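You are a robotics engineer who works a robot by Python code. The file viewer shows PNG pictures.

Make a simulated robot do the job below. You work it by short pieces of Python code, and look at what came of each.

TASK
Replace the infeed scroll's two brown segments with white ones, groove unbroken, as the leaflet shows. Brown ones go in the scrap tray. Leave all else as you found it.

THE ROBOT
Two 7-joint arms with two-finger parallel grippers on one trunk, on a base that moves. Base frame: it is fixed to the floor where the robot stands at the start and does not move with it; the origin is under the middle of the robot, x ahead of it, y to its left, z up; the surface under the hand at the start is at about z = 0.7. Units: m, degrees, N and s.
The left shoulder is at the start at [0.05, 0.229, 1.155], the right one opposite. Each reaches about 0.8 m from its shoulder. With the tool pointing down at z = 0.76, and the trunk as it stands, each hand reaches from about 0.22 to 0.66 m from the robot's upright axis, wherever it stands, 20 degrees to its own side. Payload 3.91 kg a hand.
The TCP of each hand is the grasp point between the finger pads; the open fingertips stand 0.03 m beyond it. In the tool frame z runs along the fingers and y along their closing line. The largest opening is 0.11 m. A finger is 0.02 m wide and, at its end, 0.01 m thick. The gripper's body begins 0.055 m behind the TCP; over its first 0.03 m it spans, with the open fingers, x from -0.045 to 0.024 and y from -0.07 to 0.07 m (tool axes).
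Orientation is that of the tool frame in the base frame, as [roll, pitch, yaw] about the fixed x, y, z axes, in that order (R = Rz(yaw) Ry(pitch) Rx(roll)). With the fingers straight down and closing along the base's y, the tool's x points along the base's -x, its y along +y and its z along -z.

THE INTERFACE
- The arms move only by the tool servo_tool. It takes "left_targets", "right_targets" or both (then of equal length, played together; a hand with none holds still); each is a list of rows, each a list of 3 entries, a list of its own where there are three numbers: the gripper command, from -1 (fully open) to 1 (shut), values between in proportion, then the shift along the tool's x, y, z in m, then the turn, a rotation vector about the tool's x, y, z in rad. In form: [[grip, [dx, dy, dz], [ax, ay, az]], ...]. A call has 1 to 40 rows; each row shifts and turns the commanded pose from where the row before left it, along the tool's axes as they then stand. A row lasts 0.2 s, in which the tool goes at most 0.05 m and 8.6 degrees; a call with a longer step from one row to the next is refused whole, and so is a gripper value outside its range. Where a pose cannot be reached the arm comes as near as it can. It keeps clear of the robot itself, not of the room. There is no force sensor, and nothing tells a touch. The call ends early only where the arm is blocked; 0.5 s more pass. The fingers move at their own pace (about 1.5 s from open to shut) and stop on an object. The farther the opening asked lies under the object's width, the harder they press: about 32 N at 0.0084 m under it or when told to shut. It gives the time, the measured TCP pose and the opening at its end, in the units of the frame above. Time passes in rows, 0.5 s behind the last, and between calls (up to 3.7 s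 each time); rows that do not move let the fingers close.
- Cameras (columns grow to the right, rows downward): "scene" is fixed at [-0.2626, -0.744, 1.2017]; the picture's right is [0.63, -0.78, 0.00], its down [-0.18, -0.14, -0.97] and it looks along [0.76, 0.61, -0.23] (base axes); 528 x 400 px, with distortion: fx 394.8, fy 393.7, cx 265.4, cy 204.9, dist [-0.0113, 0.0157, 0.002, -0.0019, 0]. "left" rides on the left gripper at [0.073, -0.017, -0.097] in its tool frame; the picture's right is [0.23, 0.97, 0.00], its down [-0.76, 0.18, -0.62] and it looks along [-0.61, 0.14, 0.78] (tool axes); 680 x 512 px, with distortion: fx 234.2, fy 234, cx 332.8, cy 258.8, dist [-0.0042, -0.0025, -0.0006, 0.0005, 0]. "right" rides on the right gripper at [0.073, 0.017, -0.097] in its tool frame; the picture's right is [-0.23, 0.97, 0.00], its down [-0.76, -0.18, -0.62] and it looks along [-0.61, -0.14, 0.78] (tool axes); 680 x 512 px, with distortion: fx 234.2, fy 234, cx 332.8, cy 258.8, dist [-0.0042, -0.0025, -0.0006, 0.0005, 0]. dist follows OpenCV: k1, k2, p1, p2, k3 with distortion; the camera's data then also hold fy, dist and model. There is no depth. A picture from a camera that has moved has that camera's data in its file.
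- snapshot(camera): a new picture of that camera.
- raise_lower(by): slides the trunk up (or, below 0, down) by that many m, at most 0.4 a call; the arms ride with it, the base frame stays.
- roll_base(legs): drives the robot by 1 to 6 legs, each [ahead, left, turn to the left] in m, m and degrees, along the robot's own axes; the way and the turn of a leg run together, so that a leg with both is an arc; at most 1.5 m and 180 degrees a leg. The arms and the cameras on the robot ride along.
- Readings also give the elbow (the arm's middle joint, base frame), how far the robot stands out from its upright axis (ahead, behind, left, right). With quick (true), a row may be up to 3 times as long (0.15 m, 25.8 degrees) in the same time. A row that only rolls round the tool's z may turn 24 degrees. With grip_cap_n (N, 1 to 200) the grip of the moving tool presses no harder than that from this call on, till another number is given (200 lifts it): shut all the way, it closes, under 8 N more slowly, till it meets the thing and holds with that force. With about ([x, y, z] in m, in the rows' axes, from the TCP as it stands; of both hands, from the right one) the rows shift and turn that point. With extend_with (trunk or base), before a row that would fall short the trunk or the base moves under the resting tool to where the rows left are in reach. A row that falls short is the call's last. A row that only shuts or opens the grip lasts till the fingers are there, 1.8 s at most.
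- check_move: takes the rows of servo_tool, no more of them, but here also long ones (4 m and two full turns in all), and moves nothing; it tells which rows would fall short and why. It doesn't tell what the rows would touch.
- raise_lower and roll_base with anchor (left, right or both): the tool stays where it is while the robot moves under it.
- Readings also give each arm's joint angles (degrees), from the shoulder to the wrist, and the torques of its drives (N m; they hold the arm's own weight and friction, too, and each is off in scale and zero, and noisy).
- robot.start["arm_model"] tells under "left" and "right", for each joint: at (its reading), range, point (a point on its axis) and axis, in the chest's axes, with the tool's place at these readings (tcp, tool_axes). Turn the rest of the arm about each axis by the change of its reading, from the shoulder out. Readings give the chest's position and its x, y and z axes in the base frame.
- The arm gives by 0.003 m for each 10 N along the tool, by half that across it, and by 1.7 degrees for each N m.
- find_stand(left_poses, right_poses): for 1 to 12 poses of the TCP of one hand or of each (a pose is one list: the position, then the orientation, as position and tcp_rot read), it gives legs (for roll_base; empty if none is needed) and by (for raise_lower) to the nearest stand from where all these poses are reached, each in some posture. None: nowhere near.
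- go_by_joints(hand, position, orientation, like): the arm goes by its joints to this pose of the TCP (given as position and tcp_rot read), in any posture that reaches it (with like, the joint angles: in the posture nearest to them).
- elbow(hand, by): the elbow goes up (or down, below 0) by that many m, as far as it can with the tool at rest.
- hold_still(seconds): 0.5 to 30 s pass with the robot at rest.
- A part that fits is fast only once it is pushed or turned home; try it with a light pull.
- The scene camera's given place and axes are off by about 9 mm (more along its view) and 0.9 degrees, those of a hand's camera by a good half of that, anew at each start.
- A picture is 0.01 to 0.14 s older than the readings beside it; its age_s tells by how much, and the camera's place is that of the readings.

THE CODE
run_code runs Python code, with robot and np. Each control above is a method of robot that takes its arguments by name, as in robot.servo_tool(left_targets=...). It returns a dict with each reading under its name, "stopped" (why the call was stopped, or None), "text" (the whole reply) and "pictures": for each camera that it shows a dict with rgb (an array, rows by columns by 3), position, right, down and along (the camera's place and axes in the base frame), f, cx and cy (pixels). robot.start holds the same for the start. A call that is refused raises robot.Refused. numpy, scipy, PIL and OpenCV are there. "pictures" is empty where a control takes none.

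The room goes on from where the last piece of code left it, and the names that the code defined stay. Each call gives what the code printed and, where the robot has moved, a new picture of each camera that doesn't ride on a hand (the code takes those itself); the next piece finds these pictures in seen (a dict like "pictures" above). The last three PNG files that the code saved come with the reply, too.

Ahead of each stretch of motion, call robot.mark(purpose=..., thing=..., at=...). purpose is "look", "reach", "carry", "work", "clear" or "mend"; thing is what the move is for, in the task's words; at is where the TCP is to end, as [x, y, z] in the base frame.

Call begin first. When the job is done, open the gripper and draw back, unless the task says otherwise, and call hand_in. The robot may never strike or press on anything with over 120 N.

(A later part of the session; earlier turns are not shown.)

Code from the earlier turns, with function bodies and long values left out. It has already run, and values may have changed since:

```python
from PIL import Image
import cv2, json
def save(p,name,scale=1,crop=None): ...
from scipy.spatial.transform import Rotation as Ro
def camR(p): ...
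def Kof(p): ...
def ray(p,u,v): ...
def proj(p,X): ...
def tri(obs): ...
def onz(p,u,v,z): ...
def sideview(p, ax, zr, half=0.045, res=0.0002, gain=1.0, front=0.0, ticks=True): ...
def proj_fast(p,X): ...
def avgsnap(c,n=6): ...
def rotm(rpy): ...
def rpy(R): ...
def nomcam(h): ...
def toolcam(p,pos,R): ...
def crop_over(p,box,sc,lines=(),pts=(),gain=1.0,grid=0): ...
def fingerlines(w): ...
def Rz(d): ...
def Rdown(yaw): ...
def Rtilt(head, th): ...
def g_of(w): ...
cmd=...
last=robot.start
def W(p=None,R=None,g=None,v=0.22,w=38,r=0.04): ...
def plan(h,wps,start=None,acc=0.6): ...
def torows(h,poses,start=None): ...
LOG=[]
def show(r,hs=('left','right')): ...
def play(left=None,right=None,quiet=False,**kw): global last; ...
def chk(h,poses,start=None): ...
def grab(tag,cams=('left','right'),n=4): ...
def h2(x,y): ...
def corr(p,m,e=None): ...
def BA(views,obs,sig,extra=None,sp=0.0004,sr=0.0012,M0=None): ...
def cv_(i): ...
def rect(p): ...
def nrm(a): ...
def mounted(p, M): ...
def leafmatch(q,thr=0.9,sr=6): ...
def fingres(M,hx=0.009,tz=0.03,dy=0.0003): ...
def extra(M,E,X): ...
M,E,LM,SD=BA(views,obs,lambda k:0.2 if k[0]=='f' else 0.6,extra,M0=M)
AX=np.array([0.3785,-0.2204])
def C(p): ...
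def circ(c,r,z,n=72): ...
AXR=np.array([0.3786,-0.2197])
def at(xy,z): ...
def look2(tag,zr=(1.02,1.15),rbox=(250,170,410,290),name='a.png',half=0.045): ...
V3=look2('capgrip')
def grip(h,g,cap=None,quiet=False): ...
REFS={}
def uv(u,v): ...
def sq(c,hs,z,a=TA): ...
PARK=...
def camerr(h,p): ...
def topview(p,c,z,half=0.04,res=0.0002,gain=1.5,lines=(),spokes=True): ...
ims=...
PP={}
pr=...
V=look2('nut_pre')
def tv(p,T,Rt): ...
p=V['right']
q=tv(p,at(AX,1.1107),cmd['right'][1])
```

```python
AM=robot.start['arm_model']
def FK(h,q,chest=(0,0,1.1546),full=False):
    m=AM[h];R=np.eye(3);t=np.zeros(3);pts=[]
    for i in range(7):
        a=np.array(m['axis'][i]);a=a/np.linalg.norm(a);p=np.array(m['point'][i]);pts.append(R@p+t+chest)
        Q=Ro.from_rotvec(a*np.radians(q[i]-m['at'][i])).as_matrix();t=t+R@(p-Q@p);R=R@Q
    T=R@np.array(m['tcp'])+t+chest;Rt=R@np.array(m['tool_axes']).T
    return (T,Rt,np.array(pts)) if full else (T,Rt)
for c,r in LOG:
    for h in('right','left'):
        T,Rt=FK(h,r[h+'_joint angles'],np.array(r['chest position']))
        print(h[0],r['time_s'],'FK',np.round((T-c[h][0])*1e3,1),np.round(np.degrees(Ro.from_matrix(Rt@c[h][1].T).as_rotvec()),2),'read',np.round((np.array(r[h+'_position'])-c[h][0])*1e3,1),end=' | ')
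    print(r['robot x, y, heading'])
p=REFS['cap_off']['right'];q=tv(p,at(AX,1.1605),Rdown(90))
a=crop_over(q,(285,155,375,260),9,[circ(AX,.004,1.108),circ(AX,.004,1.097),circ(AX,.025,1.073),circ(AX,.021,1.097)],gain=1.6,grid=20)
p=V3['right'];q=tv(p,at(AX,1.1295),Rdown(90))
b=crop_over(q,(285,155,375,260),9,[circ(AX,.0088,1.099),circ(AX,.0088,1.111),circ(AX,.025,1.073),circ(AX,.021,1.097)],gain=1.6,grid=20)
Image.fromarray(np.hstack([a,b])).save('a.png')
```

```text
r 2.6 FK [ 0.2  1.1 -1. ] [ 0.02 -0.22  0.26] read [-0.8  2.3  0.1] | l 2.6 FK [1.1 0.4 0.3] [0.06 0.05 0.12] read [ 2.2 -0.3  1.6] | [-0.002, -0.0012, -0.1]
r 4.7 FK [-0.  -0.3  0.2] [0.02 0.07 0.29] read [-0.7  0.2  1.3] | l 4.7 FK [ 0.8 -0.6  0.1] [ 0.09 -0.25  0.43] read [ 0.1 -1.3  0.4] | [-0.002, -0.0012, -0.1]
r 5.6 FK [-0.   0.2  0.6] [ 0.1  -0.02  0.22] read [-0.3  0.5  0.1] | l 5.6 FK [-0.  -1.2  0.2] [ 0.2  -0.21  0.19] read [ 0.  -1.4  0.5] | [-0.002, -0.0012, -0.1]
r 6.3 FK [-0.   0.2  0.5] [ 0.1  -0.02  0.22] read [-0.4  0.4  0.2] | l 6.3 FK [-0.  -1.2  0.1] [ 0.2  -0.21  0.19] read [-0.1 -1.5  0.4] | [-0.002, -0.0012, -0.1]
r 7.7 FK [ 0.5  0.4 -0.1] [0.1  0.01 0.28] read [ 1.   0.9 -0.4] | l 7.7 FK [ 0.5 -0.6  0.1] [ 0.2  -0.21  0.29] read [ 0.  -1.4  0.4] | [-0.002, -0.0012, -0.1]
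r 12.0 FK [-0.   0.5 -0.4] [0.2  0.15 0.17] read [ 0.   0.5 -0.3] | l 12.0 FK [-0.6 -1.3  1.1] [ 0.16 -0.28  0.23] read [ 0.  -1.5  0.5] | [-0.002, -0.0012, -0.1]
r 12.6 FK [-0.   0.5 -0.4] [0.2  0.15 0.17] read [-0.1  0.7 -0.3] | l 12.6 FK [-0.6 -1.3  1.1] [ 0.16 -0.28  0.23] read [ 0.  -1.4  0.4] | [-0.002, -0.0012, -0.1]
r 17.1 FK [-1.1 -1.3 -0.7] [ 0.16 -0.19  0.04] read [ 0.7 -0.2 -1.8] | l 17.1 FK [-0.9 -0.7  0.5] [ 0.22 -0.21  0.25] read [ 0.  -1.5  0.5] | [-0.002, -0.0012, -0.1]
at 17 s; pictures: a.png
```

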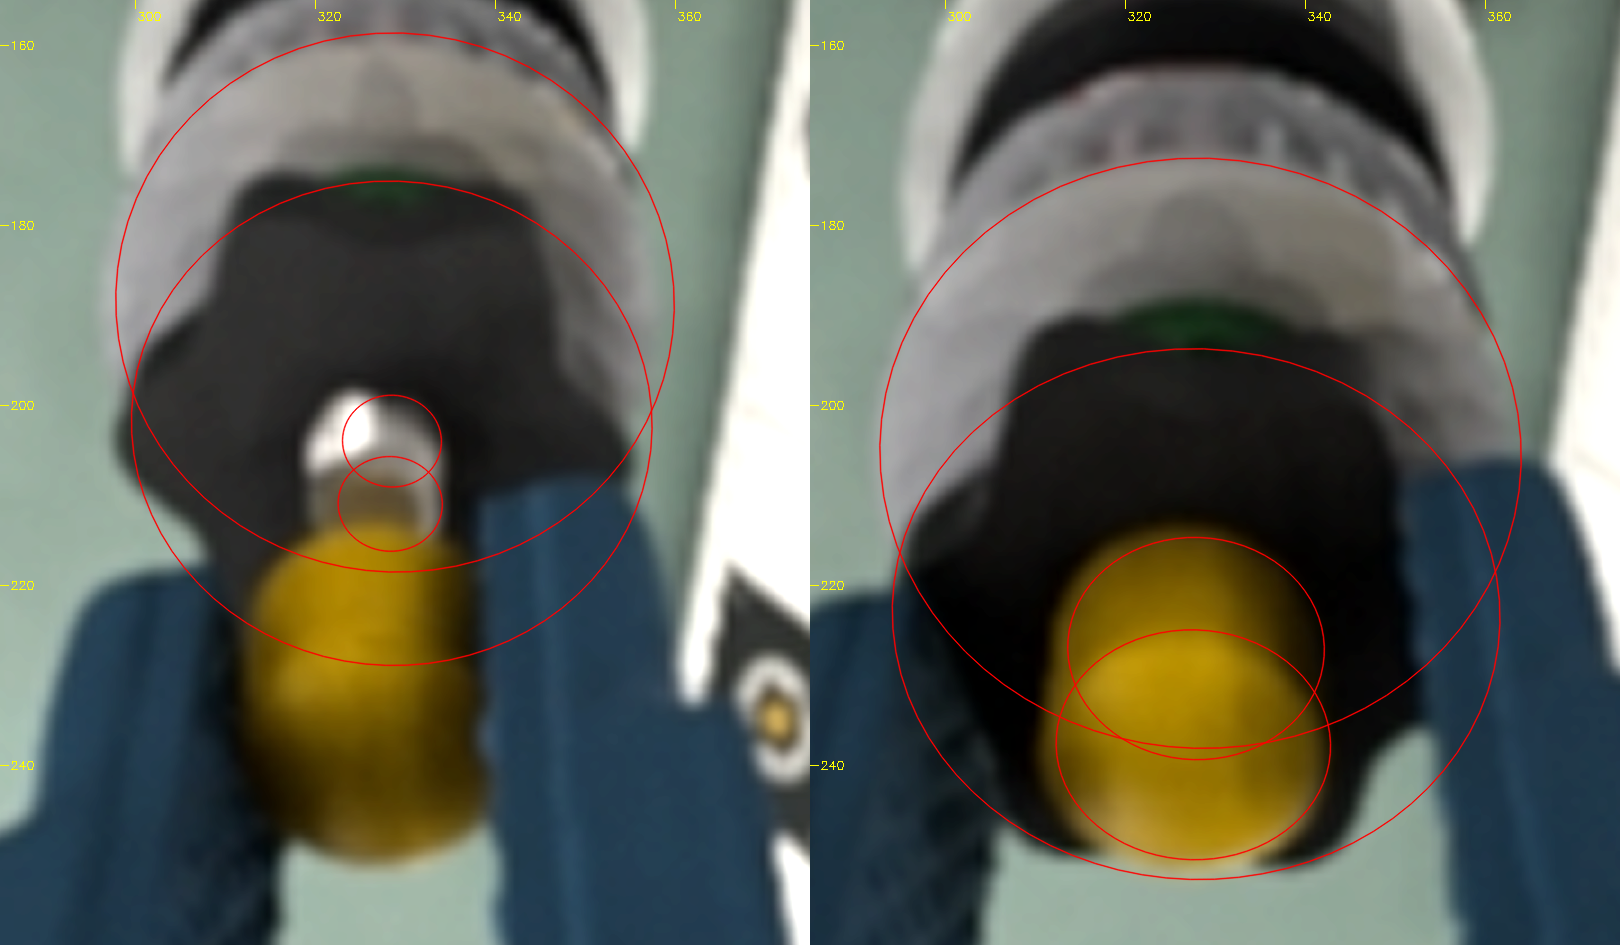

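```python
AXF=np.array([0.3779,-0.2193])
def fk(h): return FK(h,last[h+'_joint angles'],np.array(last['chest position']))
def fkerr(h):
    T,Rt=fk(h);print(h,'FK',T,'-cmd',np.round((T-cmd[h][0])*1e3,1),np.round(np.degrees(Ro.from_matrix(Rt@cmd[h][1].T).as_rotvec()),2),'-axis',np.round((T[:2]-AXF)*1e3,1));return T,Rt
_grab=grab
def grab(tag,cams=('left','right'),n=4):
    o=_grab(tag,cams,n)
    for c in o:
        if c!='scene': o[c]['fk']=fk(c)
    return o
def yawof(h): R=cmd[h][1];return np.degrees(np.arctan2(R[1,0],R[0,0]))
def roll(deg,dz=0.0,step=8.4,g=None):
    p,R,g0=cmd['right'];n=int(np.ceil(abs(deg)/step));g=g0 if g is None else g
    return [(p+np.array([0,0,dz*(i+1)/n]),Rz(deg*(i+1)/n)@R,g) for i in range(n)]
robot.mark(purpose='work',thing='star nut',at=list(at(AXR,1.1135)))
play(right=[(np.array([0.3787,-0.2184,1.113]),cmd['right'][1],g_of(0.045))],quiet=True)
grip('right',1.0,200);fkerr('right')
REFS['nut_on']=look2('nut_on',name='a.png')
play(right=roll(60,0.0004)+[]);fkerr('right')
V=look2('nut60',name='b.png')
```

```text
right pos [ 0.3776 -0.2196  1.1116] err mm [-1.1 -1.2 -1.4] rot err [ 0.12 -0.07 -0.  ] w 0.0397 
   q [-42.4, 128.8, 61.3, 115.5, -60.3, 87.8, 132.7] tq [9.84, 4.27, 6.52, -3.24, -0.1, -0.53, 0.06] elb [0.1979, -0.4597, 1.3005]
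t 18.7 chest [-0.0011, -0.0002, 1.1558] stopped None
right FK [ 0.3774 -0.2194  1.112 ] -cmd [-1.3 -1.  -1. ] [ 0.1  -0.11  0.02] -axis [-0.5 -0.1]
right pos [ 0.378  -0.2193  1.1118] err mm [-0.7 -0.9 -1.6] rot err [0.25 0.14 0.2 ] w 0.0397 
   q [-47.4, 127.5, 67.7, 115.2, -62.2, 91.2, 74.1] tq [10.77, 3.71, 7.79, -2.93, 0.31, -0.73, -0.02] elb [0.2067, -0.4635, 1.2863]
t 20.8 chest [-0.0003, -0.0006, 1.1536] stopped None
right FK [ 0.3784 -0.2196  1.1114] -cmd [-0.3 -1.2 -2. ] [0.05 0.03 0.25] -axis [ 0.5 -0.3]
at 21 s; pictures: scene, a.png, b.png
```

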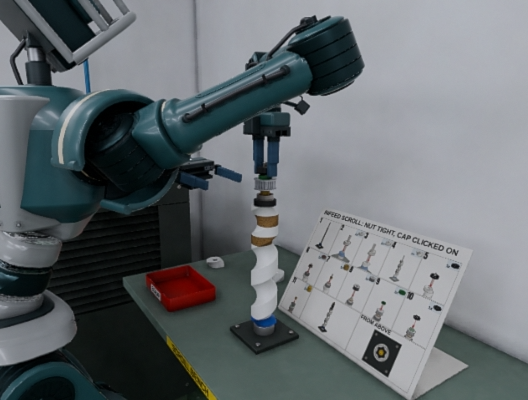

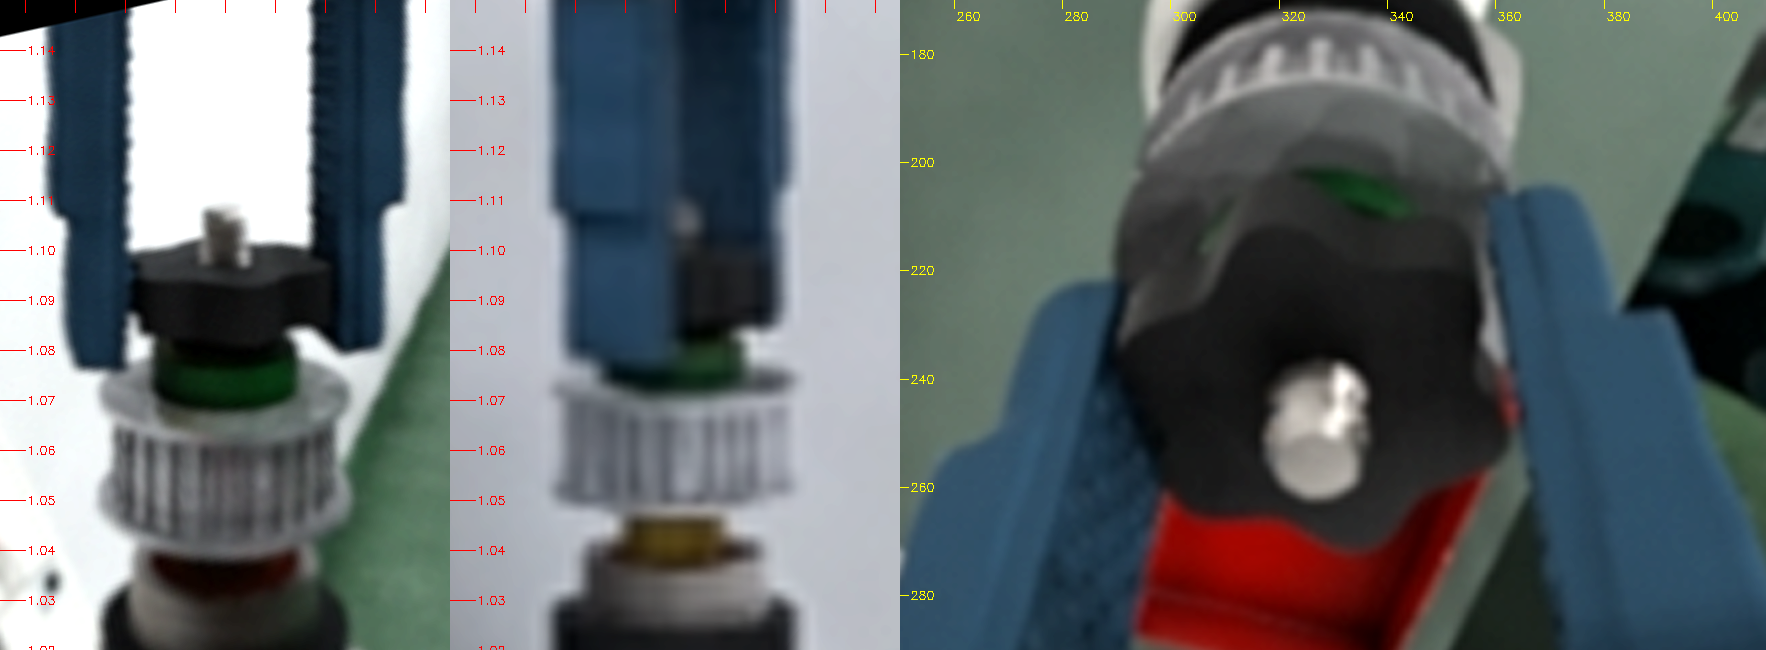

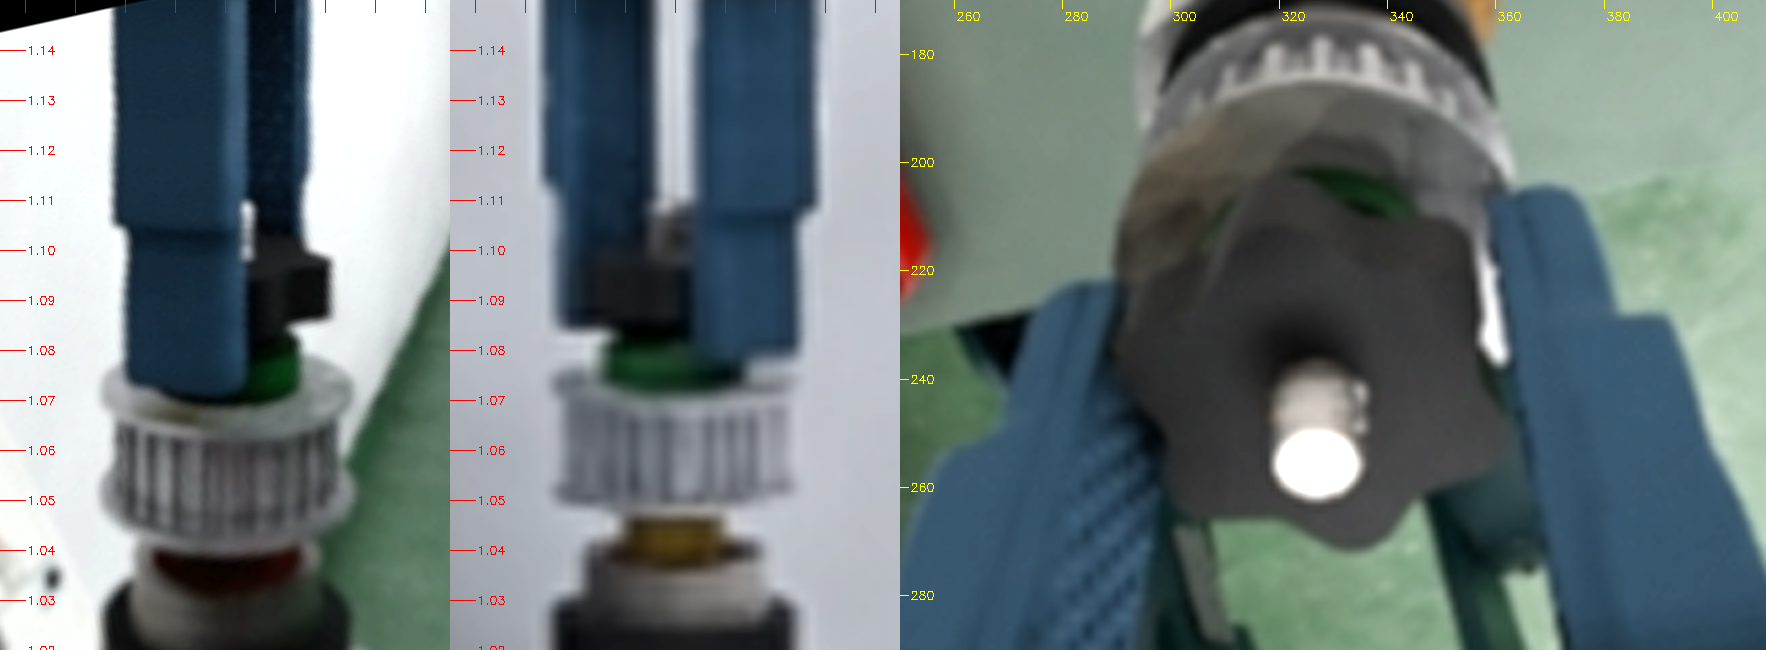

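```python
play(right=roll(120,0.0014));fkerr('right')
V=look2('nut180',name='a.png')
```

```text
right pos [ 0.3783 -0.2179  1.1122] err mm [-0.4  0.5 -2.6] rot err [0.07 0.12 0.1 ] w 0.0397 
   q [-47.2, 127.6, 67.7, 115.2, -61.9, 91.4, -45.7] tq [12.14, 2.74, 8.11, -3.68, -0.28, -0.04, 0.0] elb [0.2052, -0.4615, 1.2864]
t 24.2 chest [-0.0006, -0.0001, 1.1543] stopped None
right FK [ 0.3772 -0.2186  1.1133] -cmd [-1.5 -0.2 -1.5] [-0.03  0.19  0.13] -axis [-0.7  0.7]
at 24 s; pictures: scene, a.png
```

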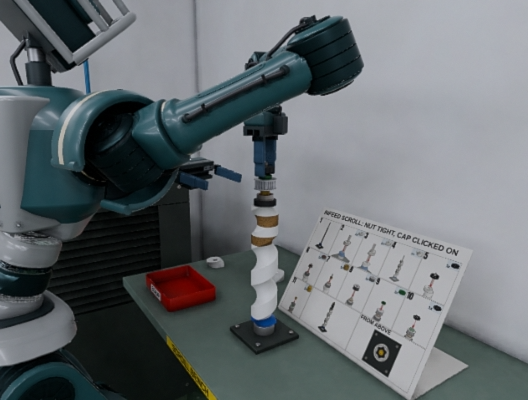

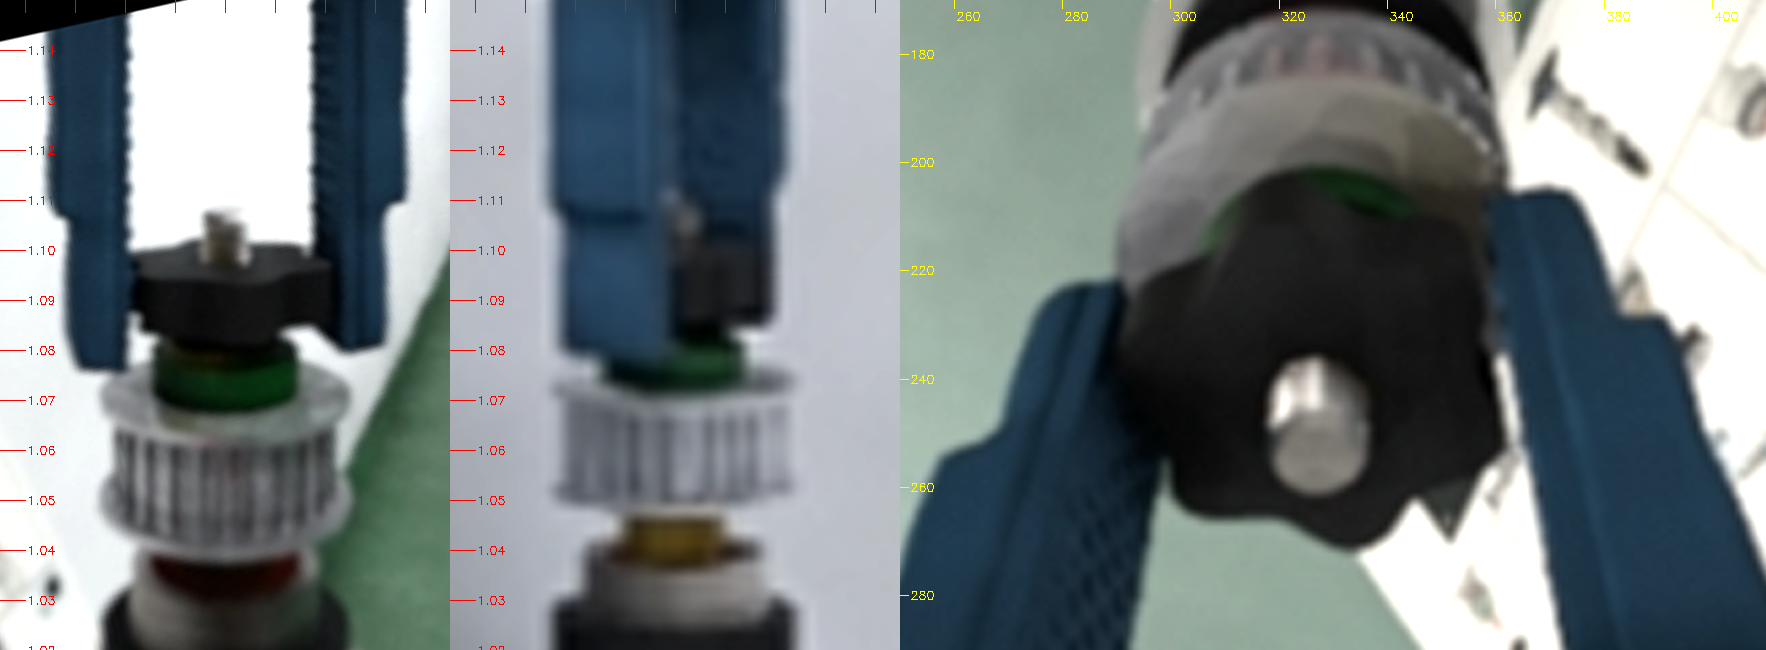

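```python
def lview(V,zr=(1.06,1.12),res=0.0001,half=0.03): return sideview(corr(V['left'],M[0],E[2]),AX,zr,half=half,res=res,gain=2.6)
def shift(a,b,box):
    x0,y0,x1,y1=box;f=lambda im:cv2.GaussianBlur(cv2.cvtColor(im,cv2.COLOR_RGB2GRAY).astype(np.float32),(0,0),2)
    m=30;c=cv2.matchTemplate(f(b)[y0-m:y1+m,x0-m:x1+m],f(a)[y0:y1,x0:x1],cv2.TM_CCOEFF_NORMED);iy,ix=np.unravel_index(c.argmax(),c.shape);return ix-m,iy-m,round(float(c.max()),2)
a=lview(REFS['nut_on']);b=lview(V)
print('stud',shift(a,b,(240,90,360,160)),'nut',shift(a,b,(360,160,460,240)),'green',shift(a,b,(150,440,450,560)))
play(right=roll(112,0.002));fkerr('right')
V=look2('nut292',name='a.png')
Image.fromarray(np.hstack([a,b,lview(V)])).save('b.png')
```

```text
stud (np.int64(1), np.int64(5), 1.0) nut (np.int64(-4), np.int64(-2), 1.0) green (np.int64(1), np.int64(5), 1.0)
right pos [ 0.3779 -0.2189  1.1128] err mm [-0.8 -0.5 -4. ] rot err [-0.28  0.05  0.3 ] w 0.0397 
   q [-48.7, 127.3, 69.3, 115.4, -62.7, 92.2, -157.3] tq [12.53, 3.5, 9.63, -4.57, -0.28, -0.99, -0.04] elb [0.2068, -0.465, 1.2842]
t 27.3 chest [0.0002, -0.0002, 1.1553] stopped None
right FK [ 0.3776 -0.219   1.1126] -cmd [-1.1 -0.6 -4.2] [-0.29  0.2   0.32] -axis [-0.3  0.3]
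at 27 s; pictures: scene, a.png, b.png
```

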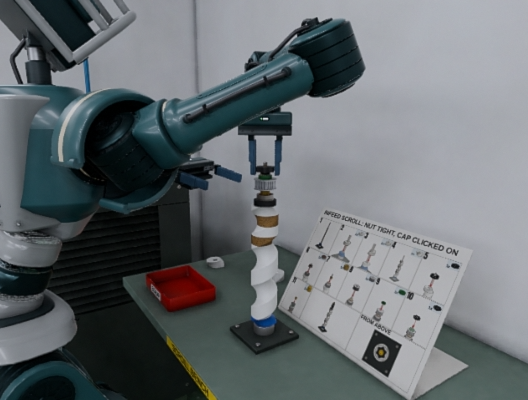

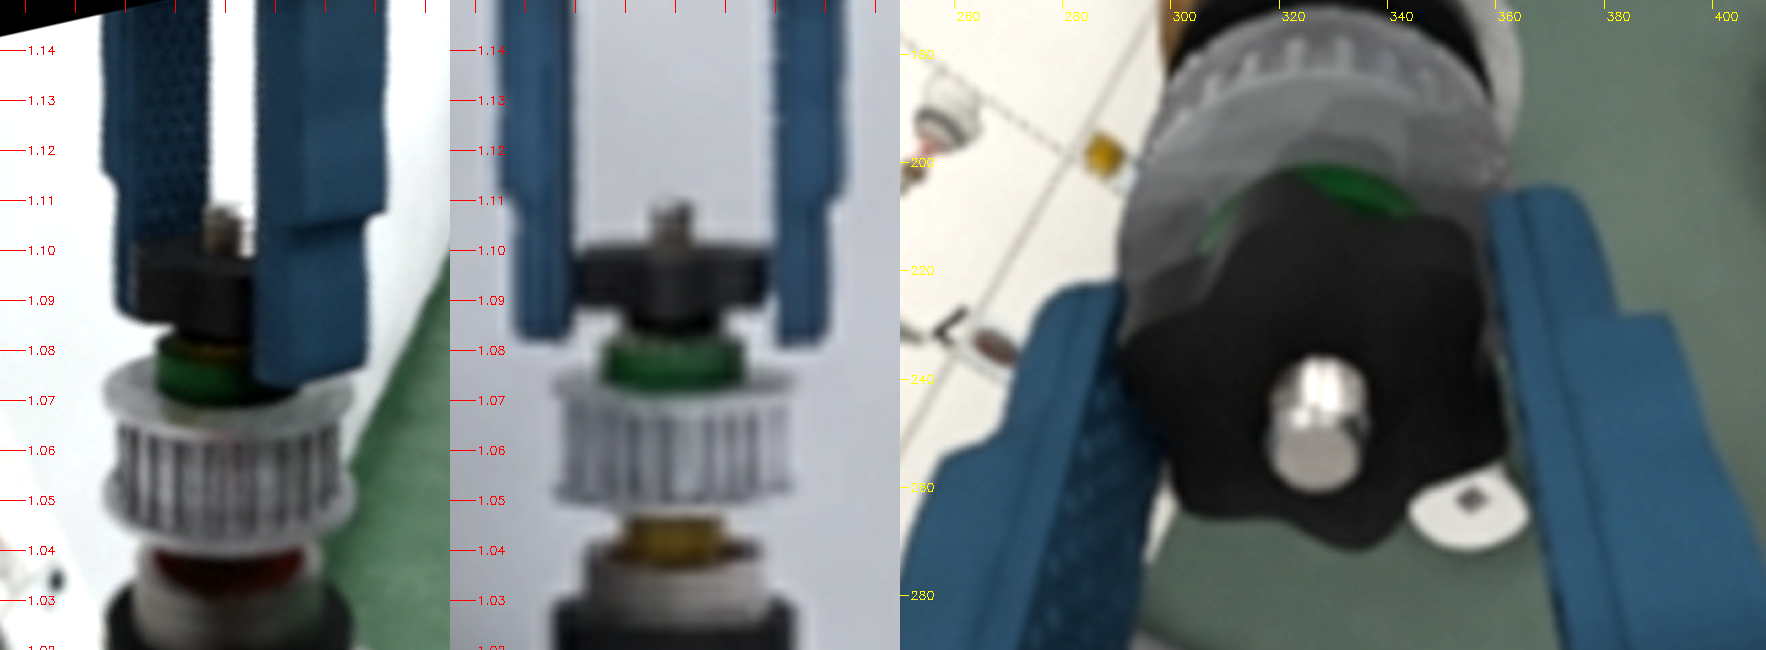

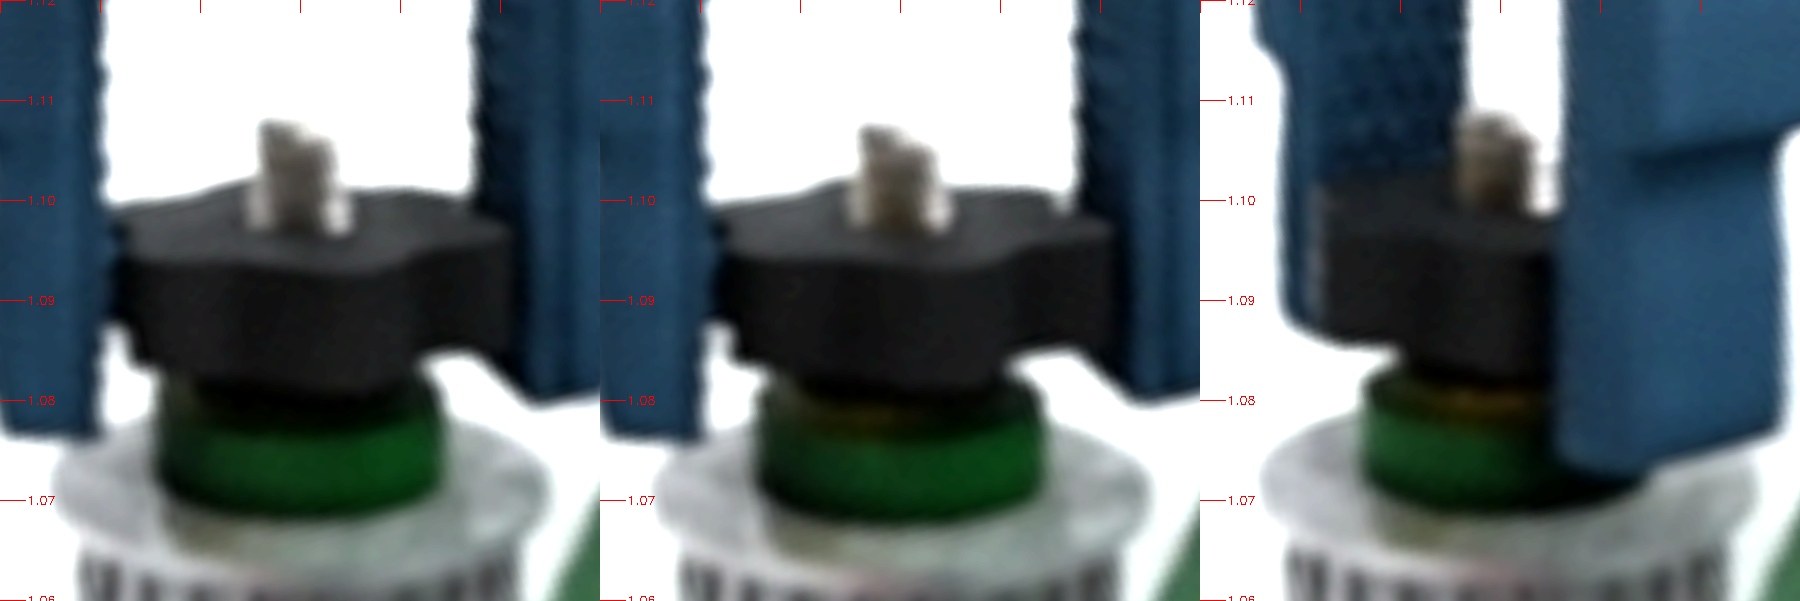

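```python
TURN=292
p,R,g=cmd['right'];p2=np.array([0.3787,-0.2186,1.1142])
play(right=[(p2,R,g),(p2,R,g_of(0.054))],quiet=True)
play(right=[(p2,R,g_of(0.054))]+roll(-300,step=23,g=g_of(0.054)),quiet=False);fkerr('right')
grip('right',1.0,quiet=True);fkerr('right')
p,R,g=cmd['right']
play(right=[(p+[0,0,0.003],R,1.0)]+[(p+[0,0,0.003],Rz(20*(i+1))@R,1.0) for i in range(15)]);fkerr('right');TURN+=300
V=look2('nut592',name='a.png')
```

```text
right pos [ 0.3784 -0.2191  1.1132] err mm [-0.3 -0.5 -1. ] rot err [ 0.23 -0.28  0.2 ] w 0.054 
   q [-28.1, 136.2, 42.9, 115.3, -51.7, 77.7, 133.4] tq [9.68, 4.22, 5.32, -3.11, 0.14, -0.11, 0.09] elb [0.1719, -0.4316, 1.3493]
t 31.5 chest [-0.0, 0.0002, 1.1559] stopped None
right FK [ 0.3786 -0.2191  1.1143] -cmd [-0.1 -0.5  0.1] [ 0.23 -0.16  0.16] -axis [0.7 0.2]
right FK [ 0.3791 -0.2185  1.1127] -cmd [ 0.4  0.1 -1.5] [-0.05  0.18 -0.02] -axis [1.2 0.8]
right pos [ 0.378  -0.2189  1.1142] err mm [-0.7 -0.3 -3. ] rot err [0.05 0.28 0.2 ] w 0.0401 
   q [-47.8, 127.4, 68.7, 115.0, -62.0, 92.1, -157.7] tq [11.71, 3.25, 8.5, -4.35, -0.26, -0.43, -0.04] elb [0.2044, -0.465, 1.2868]
t 36.1 chest [-0.0001, -0.0004, 1.1552] stopped None
right FK [ 0.3776 -0.2194  1.1159] -cmd [-1.1 -0.8 -1.3] [-0.01  0.23  0.22] -axis [-0.3 -0.1]
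at 36 s; pictures: scene, a.png
```

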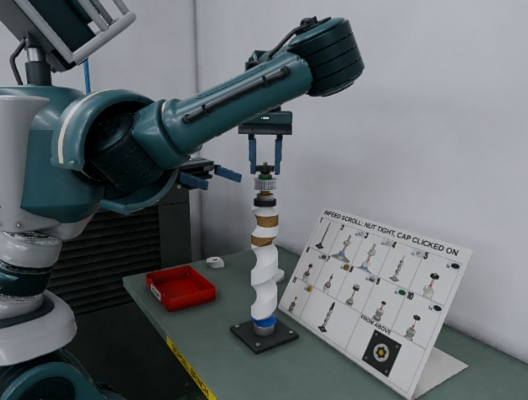

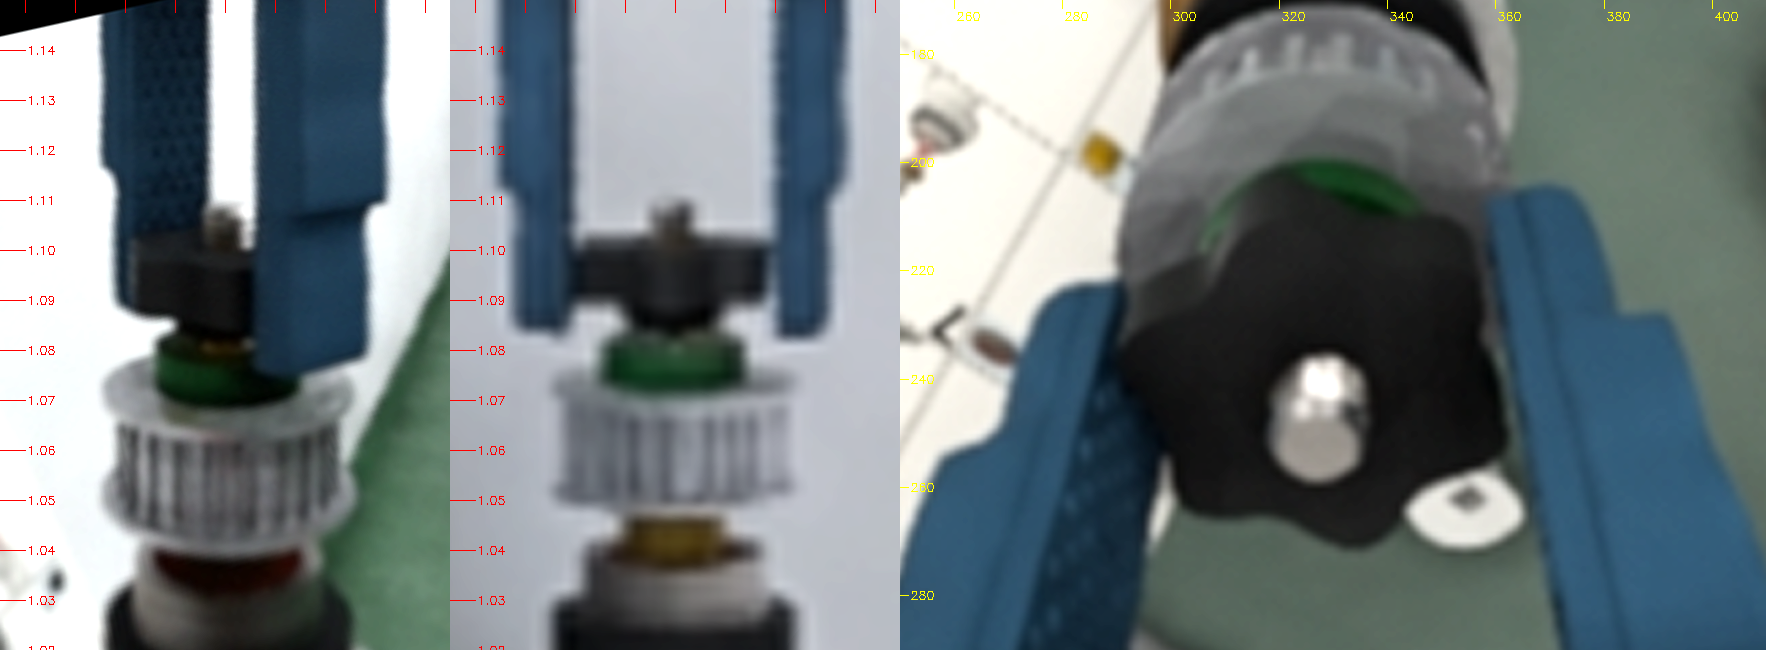

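```python
p,R,g=cmd['right']
play(right=[(p+[0,0,0.003],R,1.0)]);fkerr('right')
Vb=look2('nut592pull',name='a.png')
Image.fromarray(np.hstack([sideview(C(x['scene']),AX,(1.06,1.12),half=.03,res=.0001,gain=1.5) for x in(REFS['nut_on'],V,Vb)])).save('b.png')
```

```text
right pos [ 0.3781 -0.2189  1.1142] err mm [-0.6 -0.3 -6. ] rot err [-0.07  0.44  0.2 ] w 0.0401 
   q [-47.9, 127.5, 68.7, 114.8, -61.9, 92.2, -157.7] tq [14.13, 3.92, 9.48, -5.7, -0.43, -0.55, 0.0] elb [0.2077, -0.4648, 1.2849]
t 36.5 chest [-0.0002, -0.0006, 1.155] stopped None
right FK [ 0.3778 -0.2196  1.1156] -cmd [-0.9 -1.  -4.6] [-0.03  0.43  0.12] -axis [-0.1 -0.3]
at 37 s; pictures: scene, a.png, b.png
```

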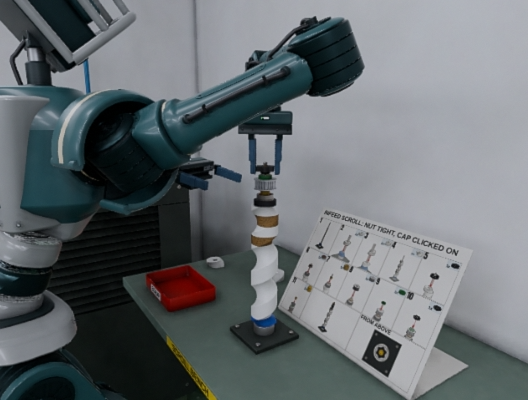

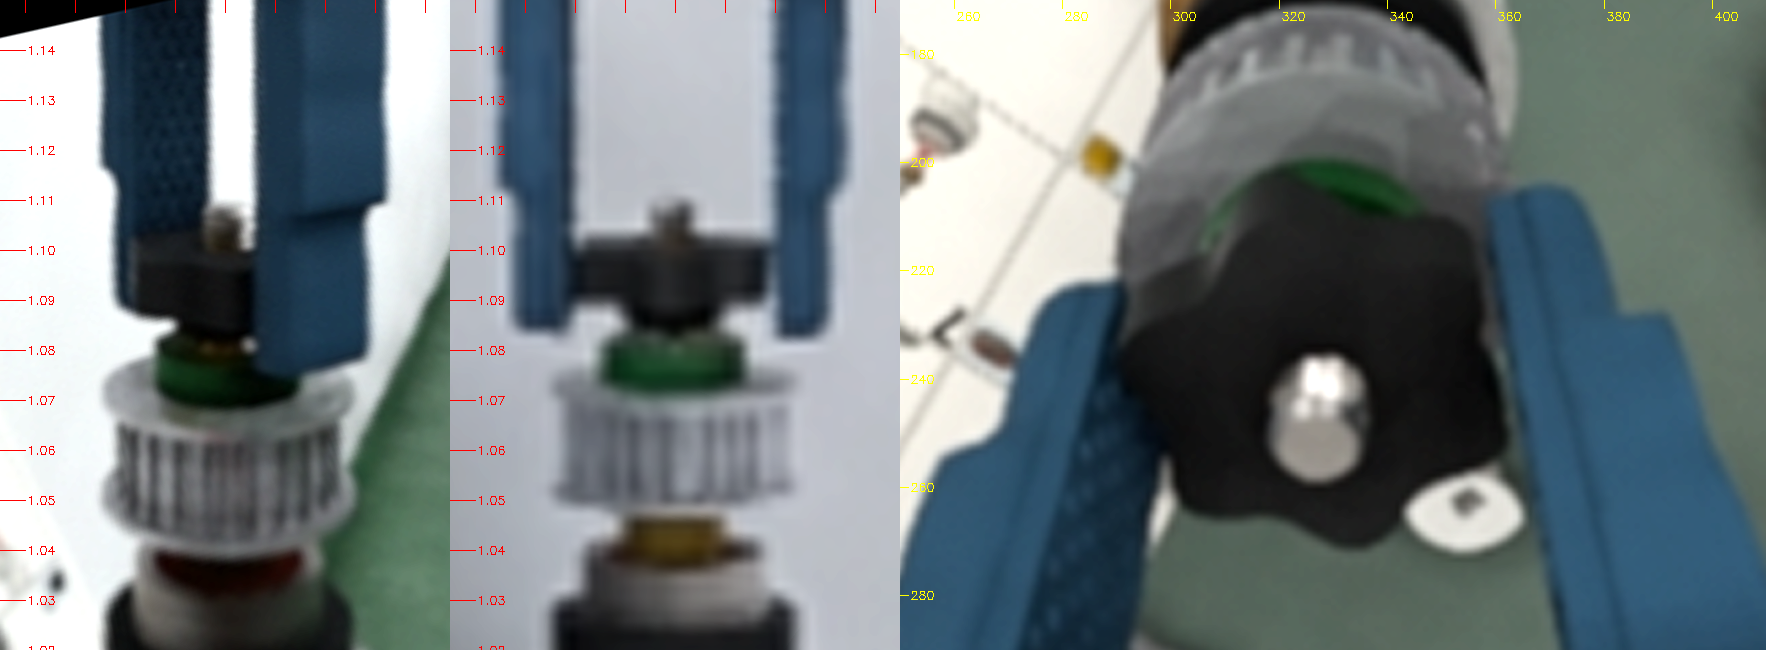

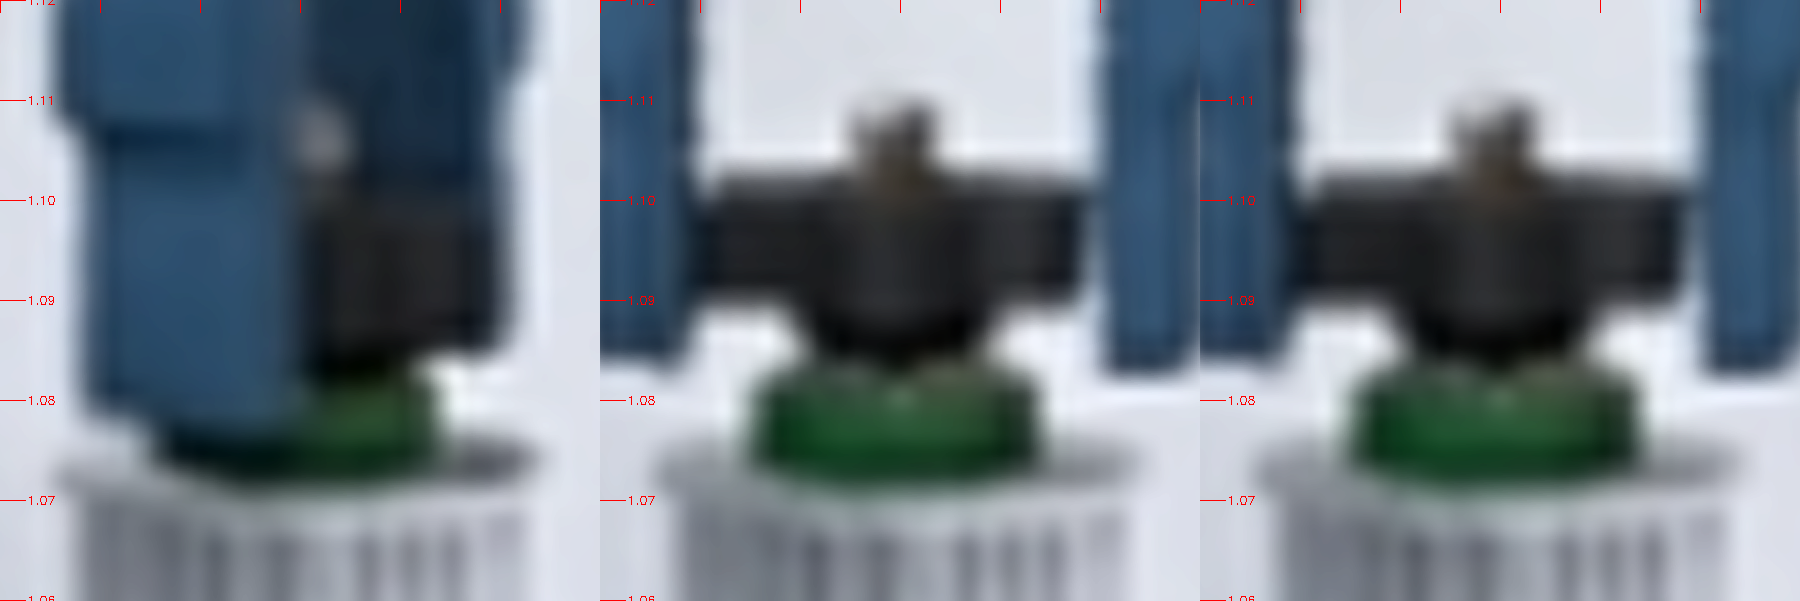

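```python
def unstroke(z):
    global TURN
    p,R,g=cmd['right'];p2=np.array([0.3785,-0.2188,z])
    play(right=[(p2,R,g),(p2,R,g_of(0.054))],quiet=True)
    play(right=[(p2,R,g_of(0.054))]+roll(-300,step=23,g=g_of(0.054)),quiet=True)
    grip('right',1.0,quiet=True);fkerr('right');print(last['right_position'])
    p,R,g=cmd['right']
    play(right=[(p+[0,0,0.0045],R,1.0)]+[(p+[0,0,0.0045],Rz(20*(i+1))@R,1.0) for i in range(15)]);fkerr('right');TURN+=300
unstroke(1.1155)
V=look2('nut892',name='a.png')
```

```text
right FK [ 0.378  -0.2186  1.1144] -cmd [-0.5  0.2 -1.1] [ 0.01 -0.11 -0.24] -axis [0.1 0.7]
[0.3788, -0.218, 1.1161]
right pos [ 0.3788 -0.2177  1.1152] err mm [ 0.3  1.1 -4.8] rot err [-0.06  0.08  0.4 ] w 0.0397 
   q [-47.7, 127.5, 69.0, 115.0, -62.1, 92.3, -157.6] tq [13.31, 3.41, 9.67, -4.31, 0.22, -0.1, -0.01] elb [0.2034, -0.4641, 1.2868]
t 45.4 chest [0.0008, -0.0003, 1.1539] stopped None
right FK [ 0.3786 -0.2189  1.1165] -cmd [ 0.1 -0.1 -3.5] [-0.17 -0.08  0.31] -axis [0.7 0.4]
at 45 s; pictures: scene, a.png
```

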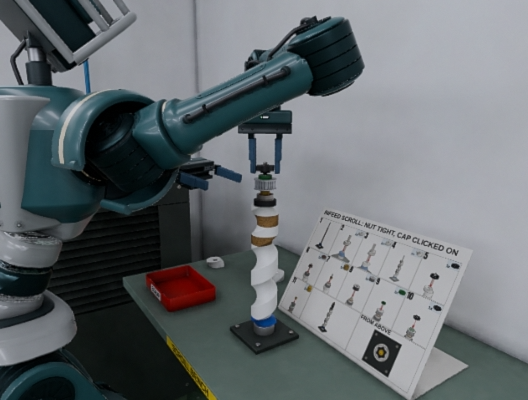

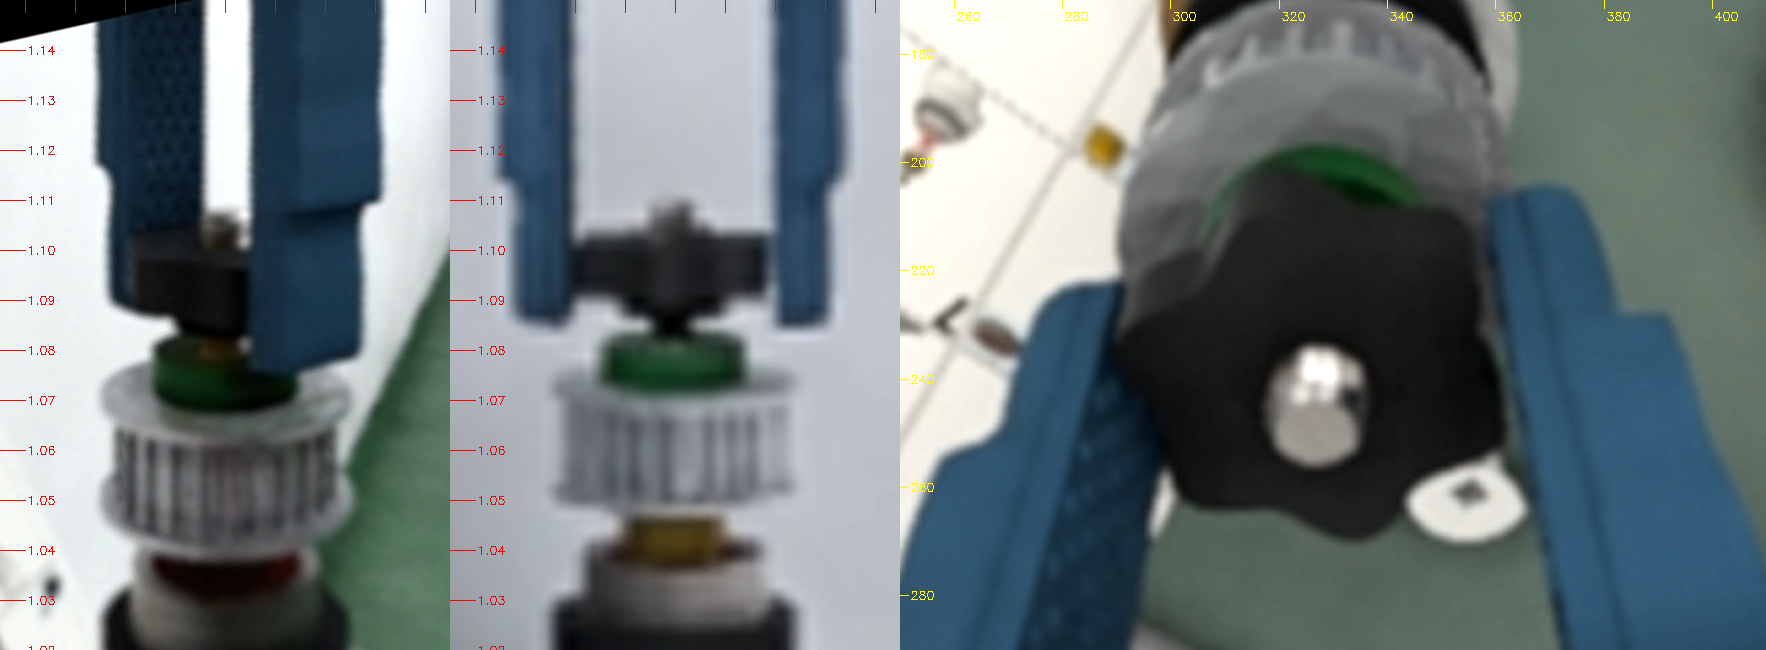

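```python
unstroke(1.1163)
V=look2('nut1192',name='a.png')
```

```text
right FK [ 0.3785 -0.2179  1.1154] -cmd [-0.   0.9 -0.9] [ 0.12 -0.16  0.07] -axis [0.6 1.4]
[0.3786, -0.2189, 1.1156]
right pos [ 0.3788 -0.2185  1.1177] err mm [ 0.3  0.3 -3.1] rot err [-0.06  0.08  0.2 ] w 0.04 
   q [-49.2, 127.3, 70.8, 114.8, -62.6, 93.2, -157.1] tq [12.62, 2.49, 8.76, -4.28, -0.29, 0.04, 0.06] elb [0.21, -0.4626, 1.2804]
t 54.1 chest [0.0009, -0.0003, 1.1539] stopped None
right FK [ 0.3793 -0.2187  1.1168] -cmd [ 0.8  0.1 -4. ] [-0.16 -0.01  0.19] -axis [1.4 0.6]
at 54 s; pictures: scene, a.png
```

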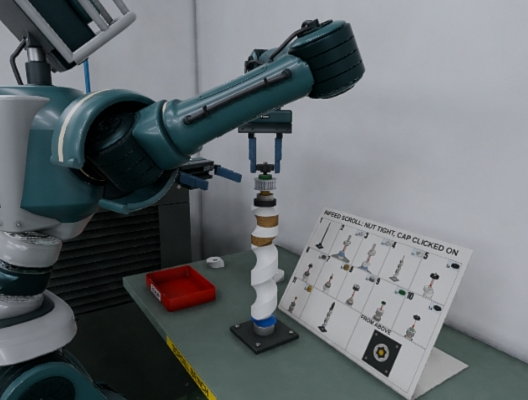

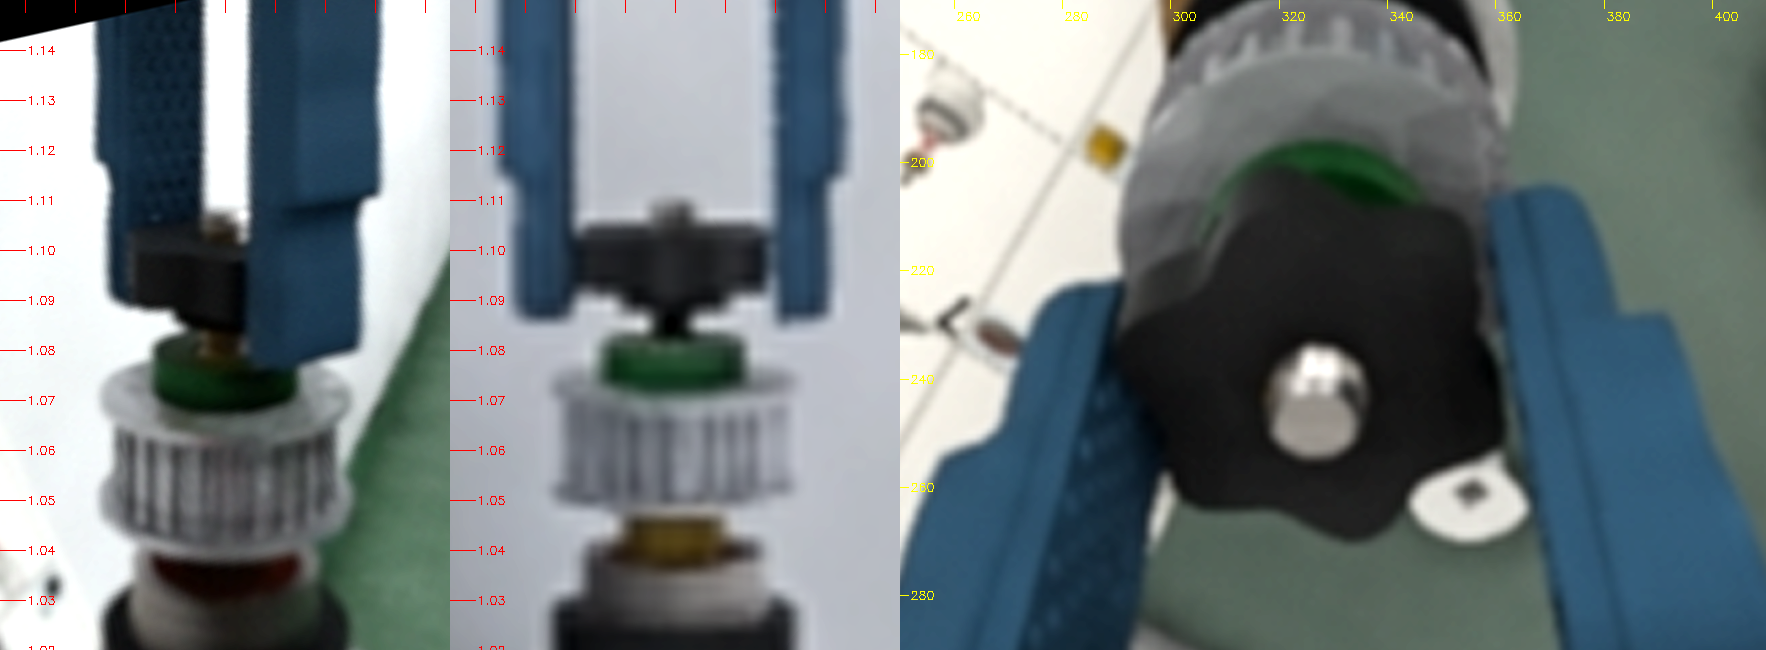

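```python
unstroke(1.1176)
V=look2('nut1492',name='a.png')
```

```text
right FK [ 0.3778 -0.219   1.1178] -cmd [-0.7 -0.2  0.2] [ 0.07 -0.12 -0.01] -axis [-0.1  0.3]
[0.3783, -0.2186, 1.1177]
right pos [ 0.3783 -0.2188  1.1219] err mm [-0.2  0.  -0.2] rot err [0.3  0.09 0.  ] w 0.0399 
   q [-47.9, 127.4, 69.9, 114.3, -61.5, 93.0, -157.6] tq [10.5, 2.76, 6.4, -2.18, 0.0, -0.08, 0.05] elb [0.2045, -0.4646, 1.2896]
t 63.0 chest [0.0011, -0.0016, 1.1543] stopped None
right FK [ 0.3793 -0.2201  1.1217] -cmd [ 0.8 -1.3 -0.4] [0.32 0.13 0.02] -axis [ 1.4 -0.8]
at 63 s; pictures: scene, a.png
```

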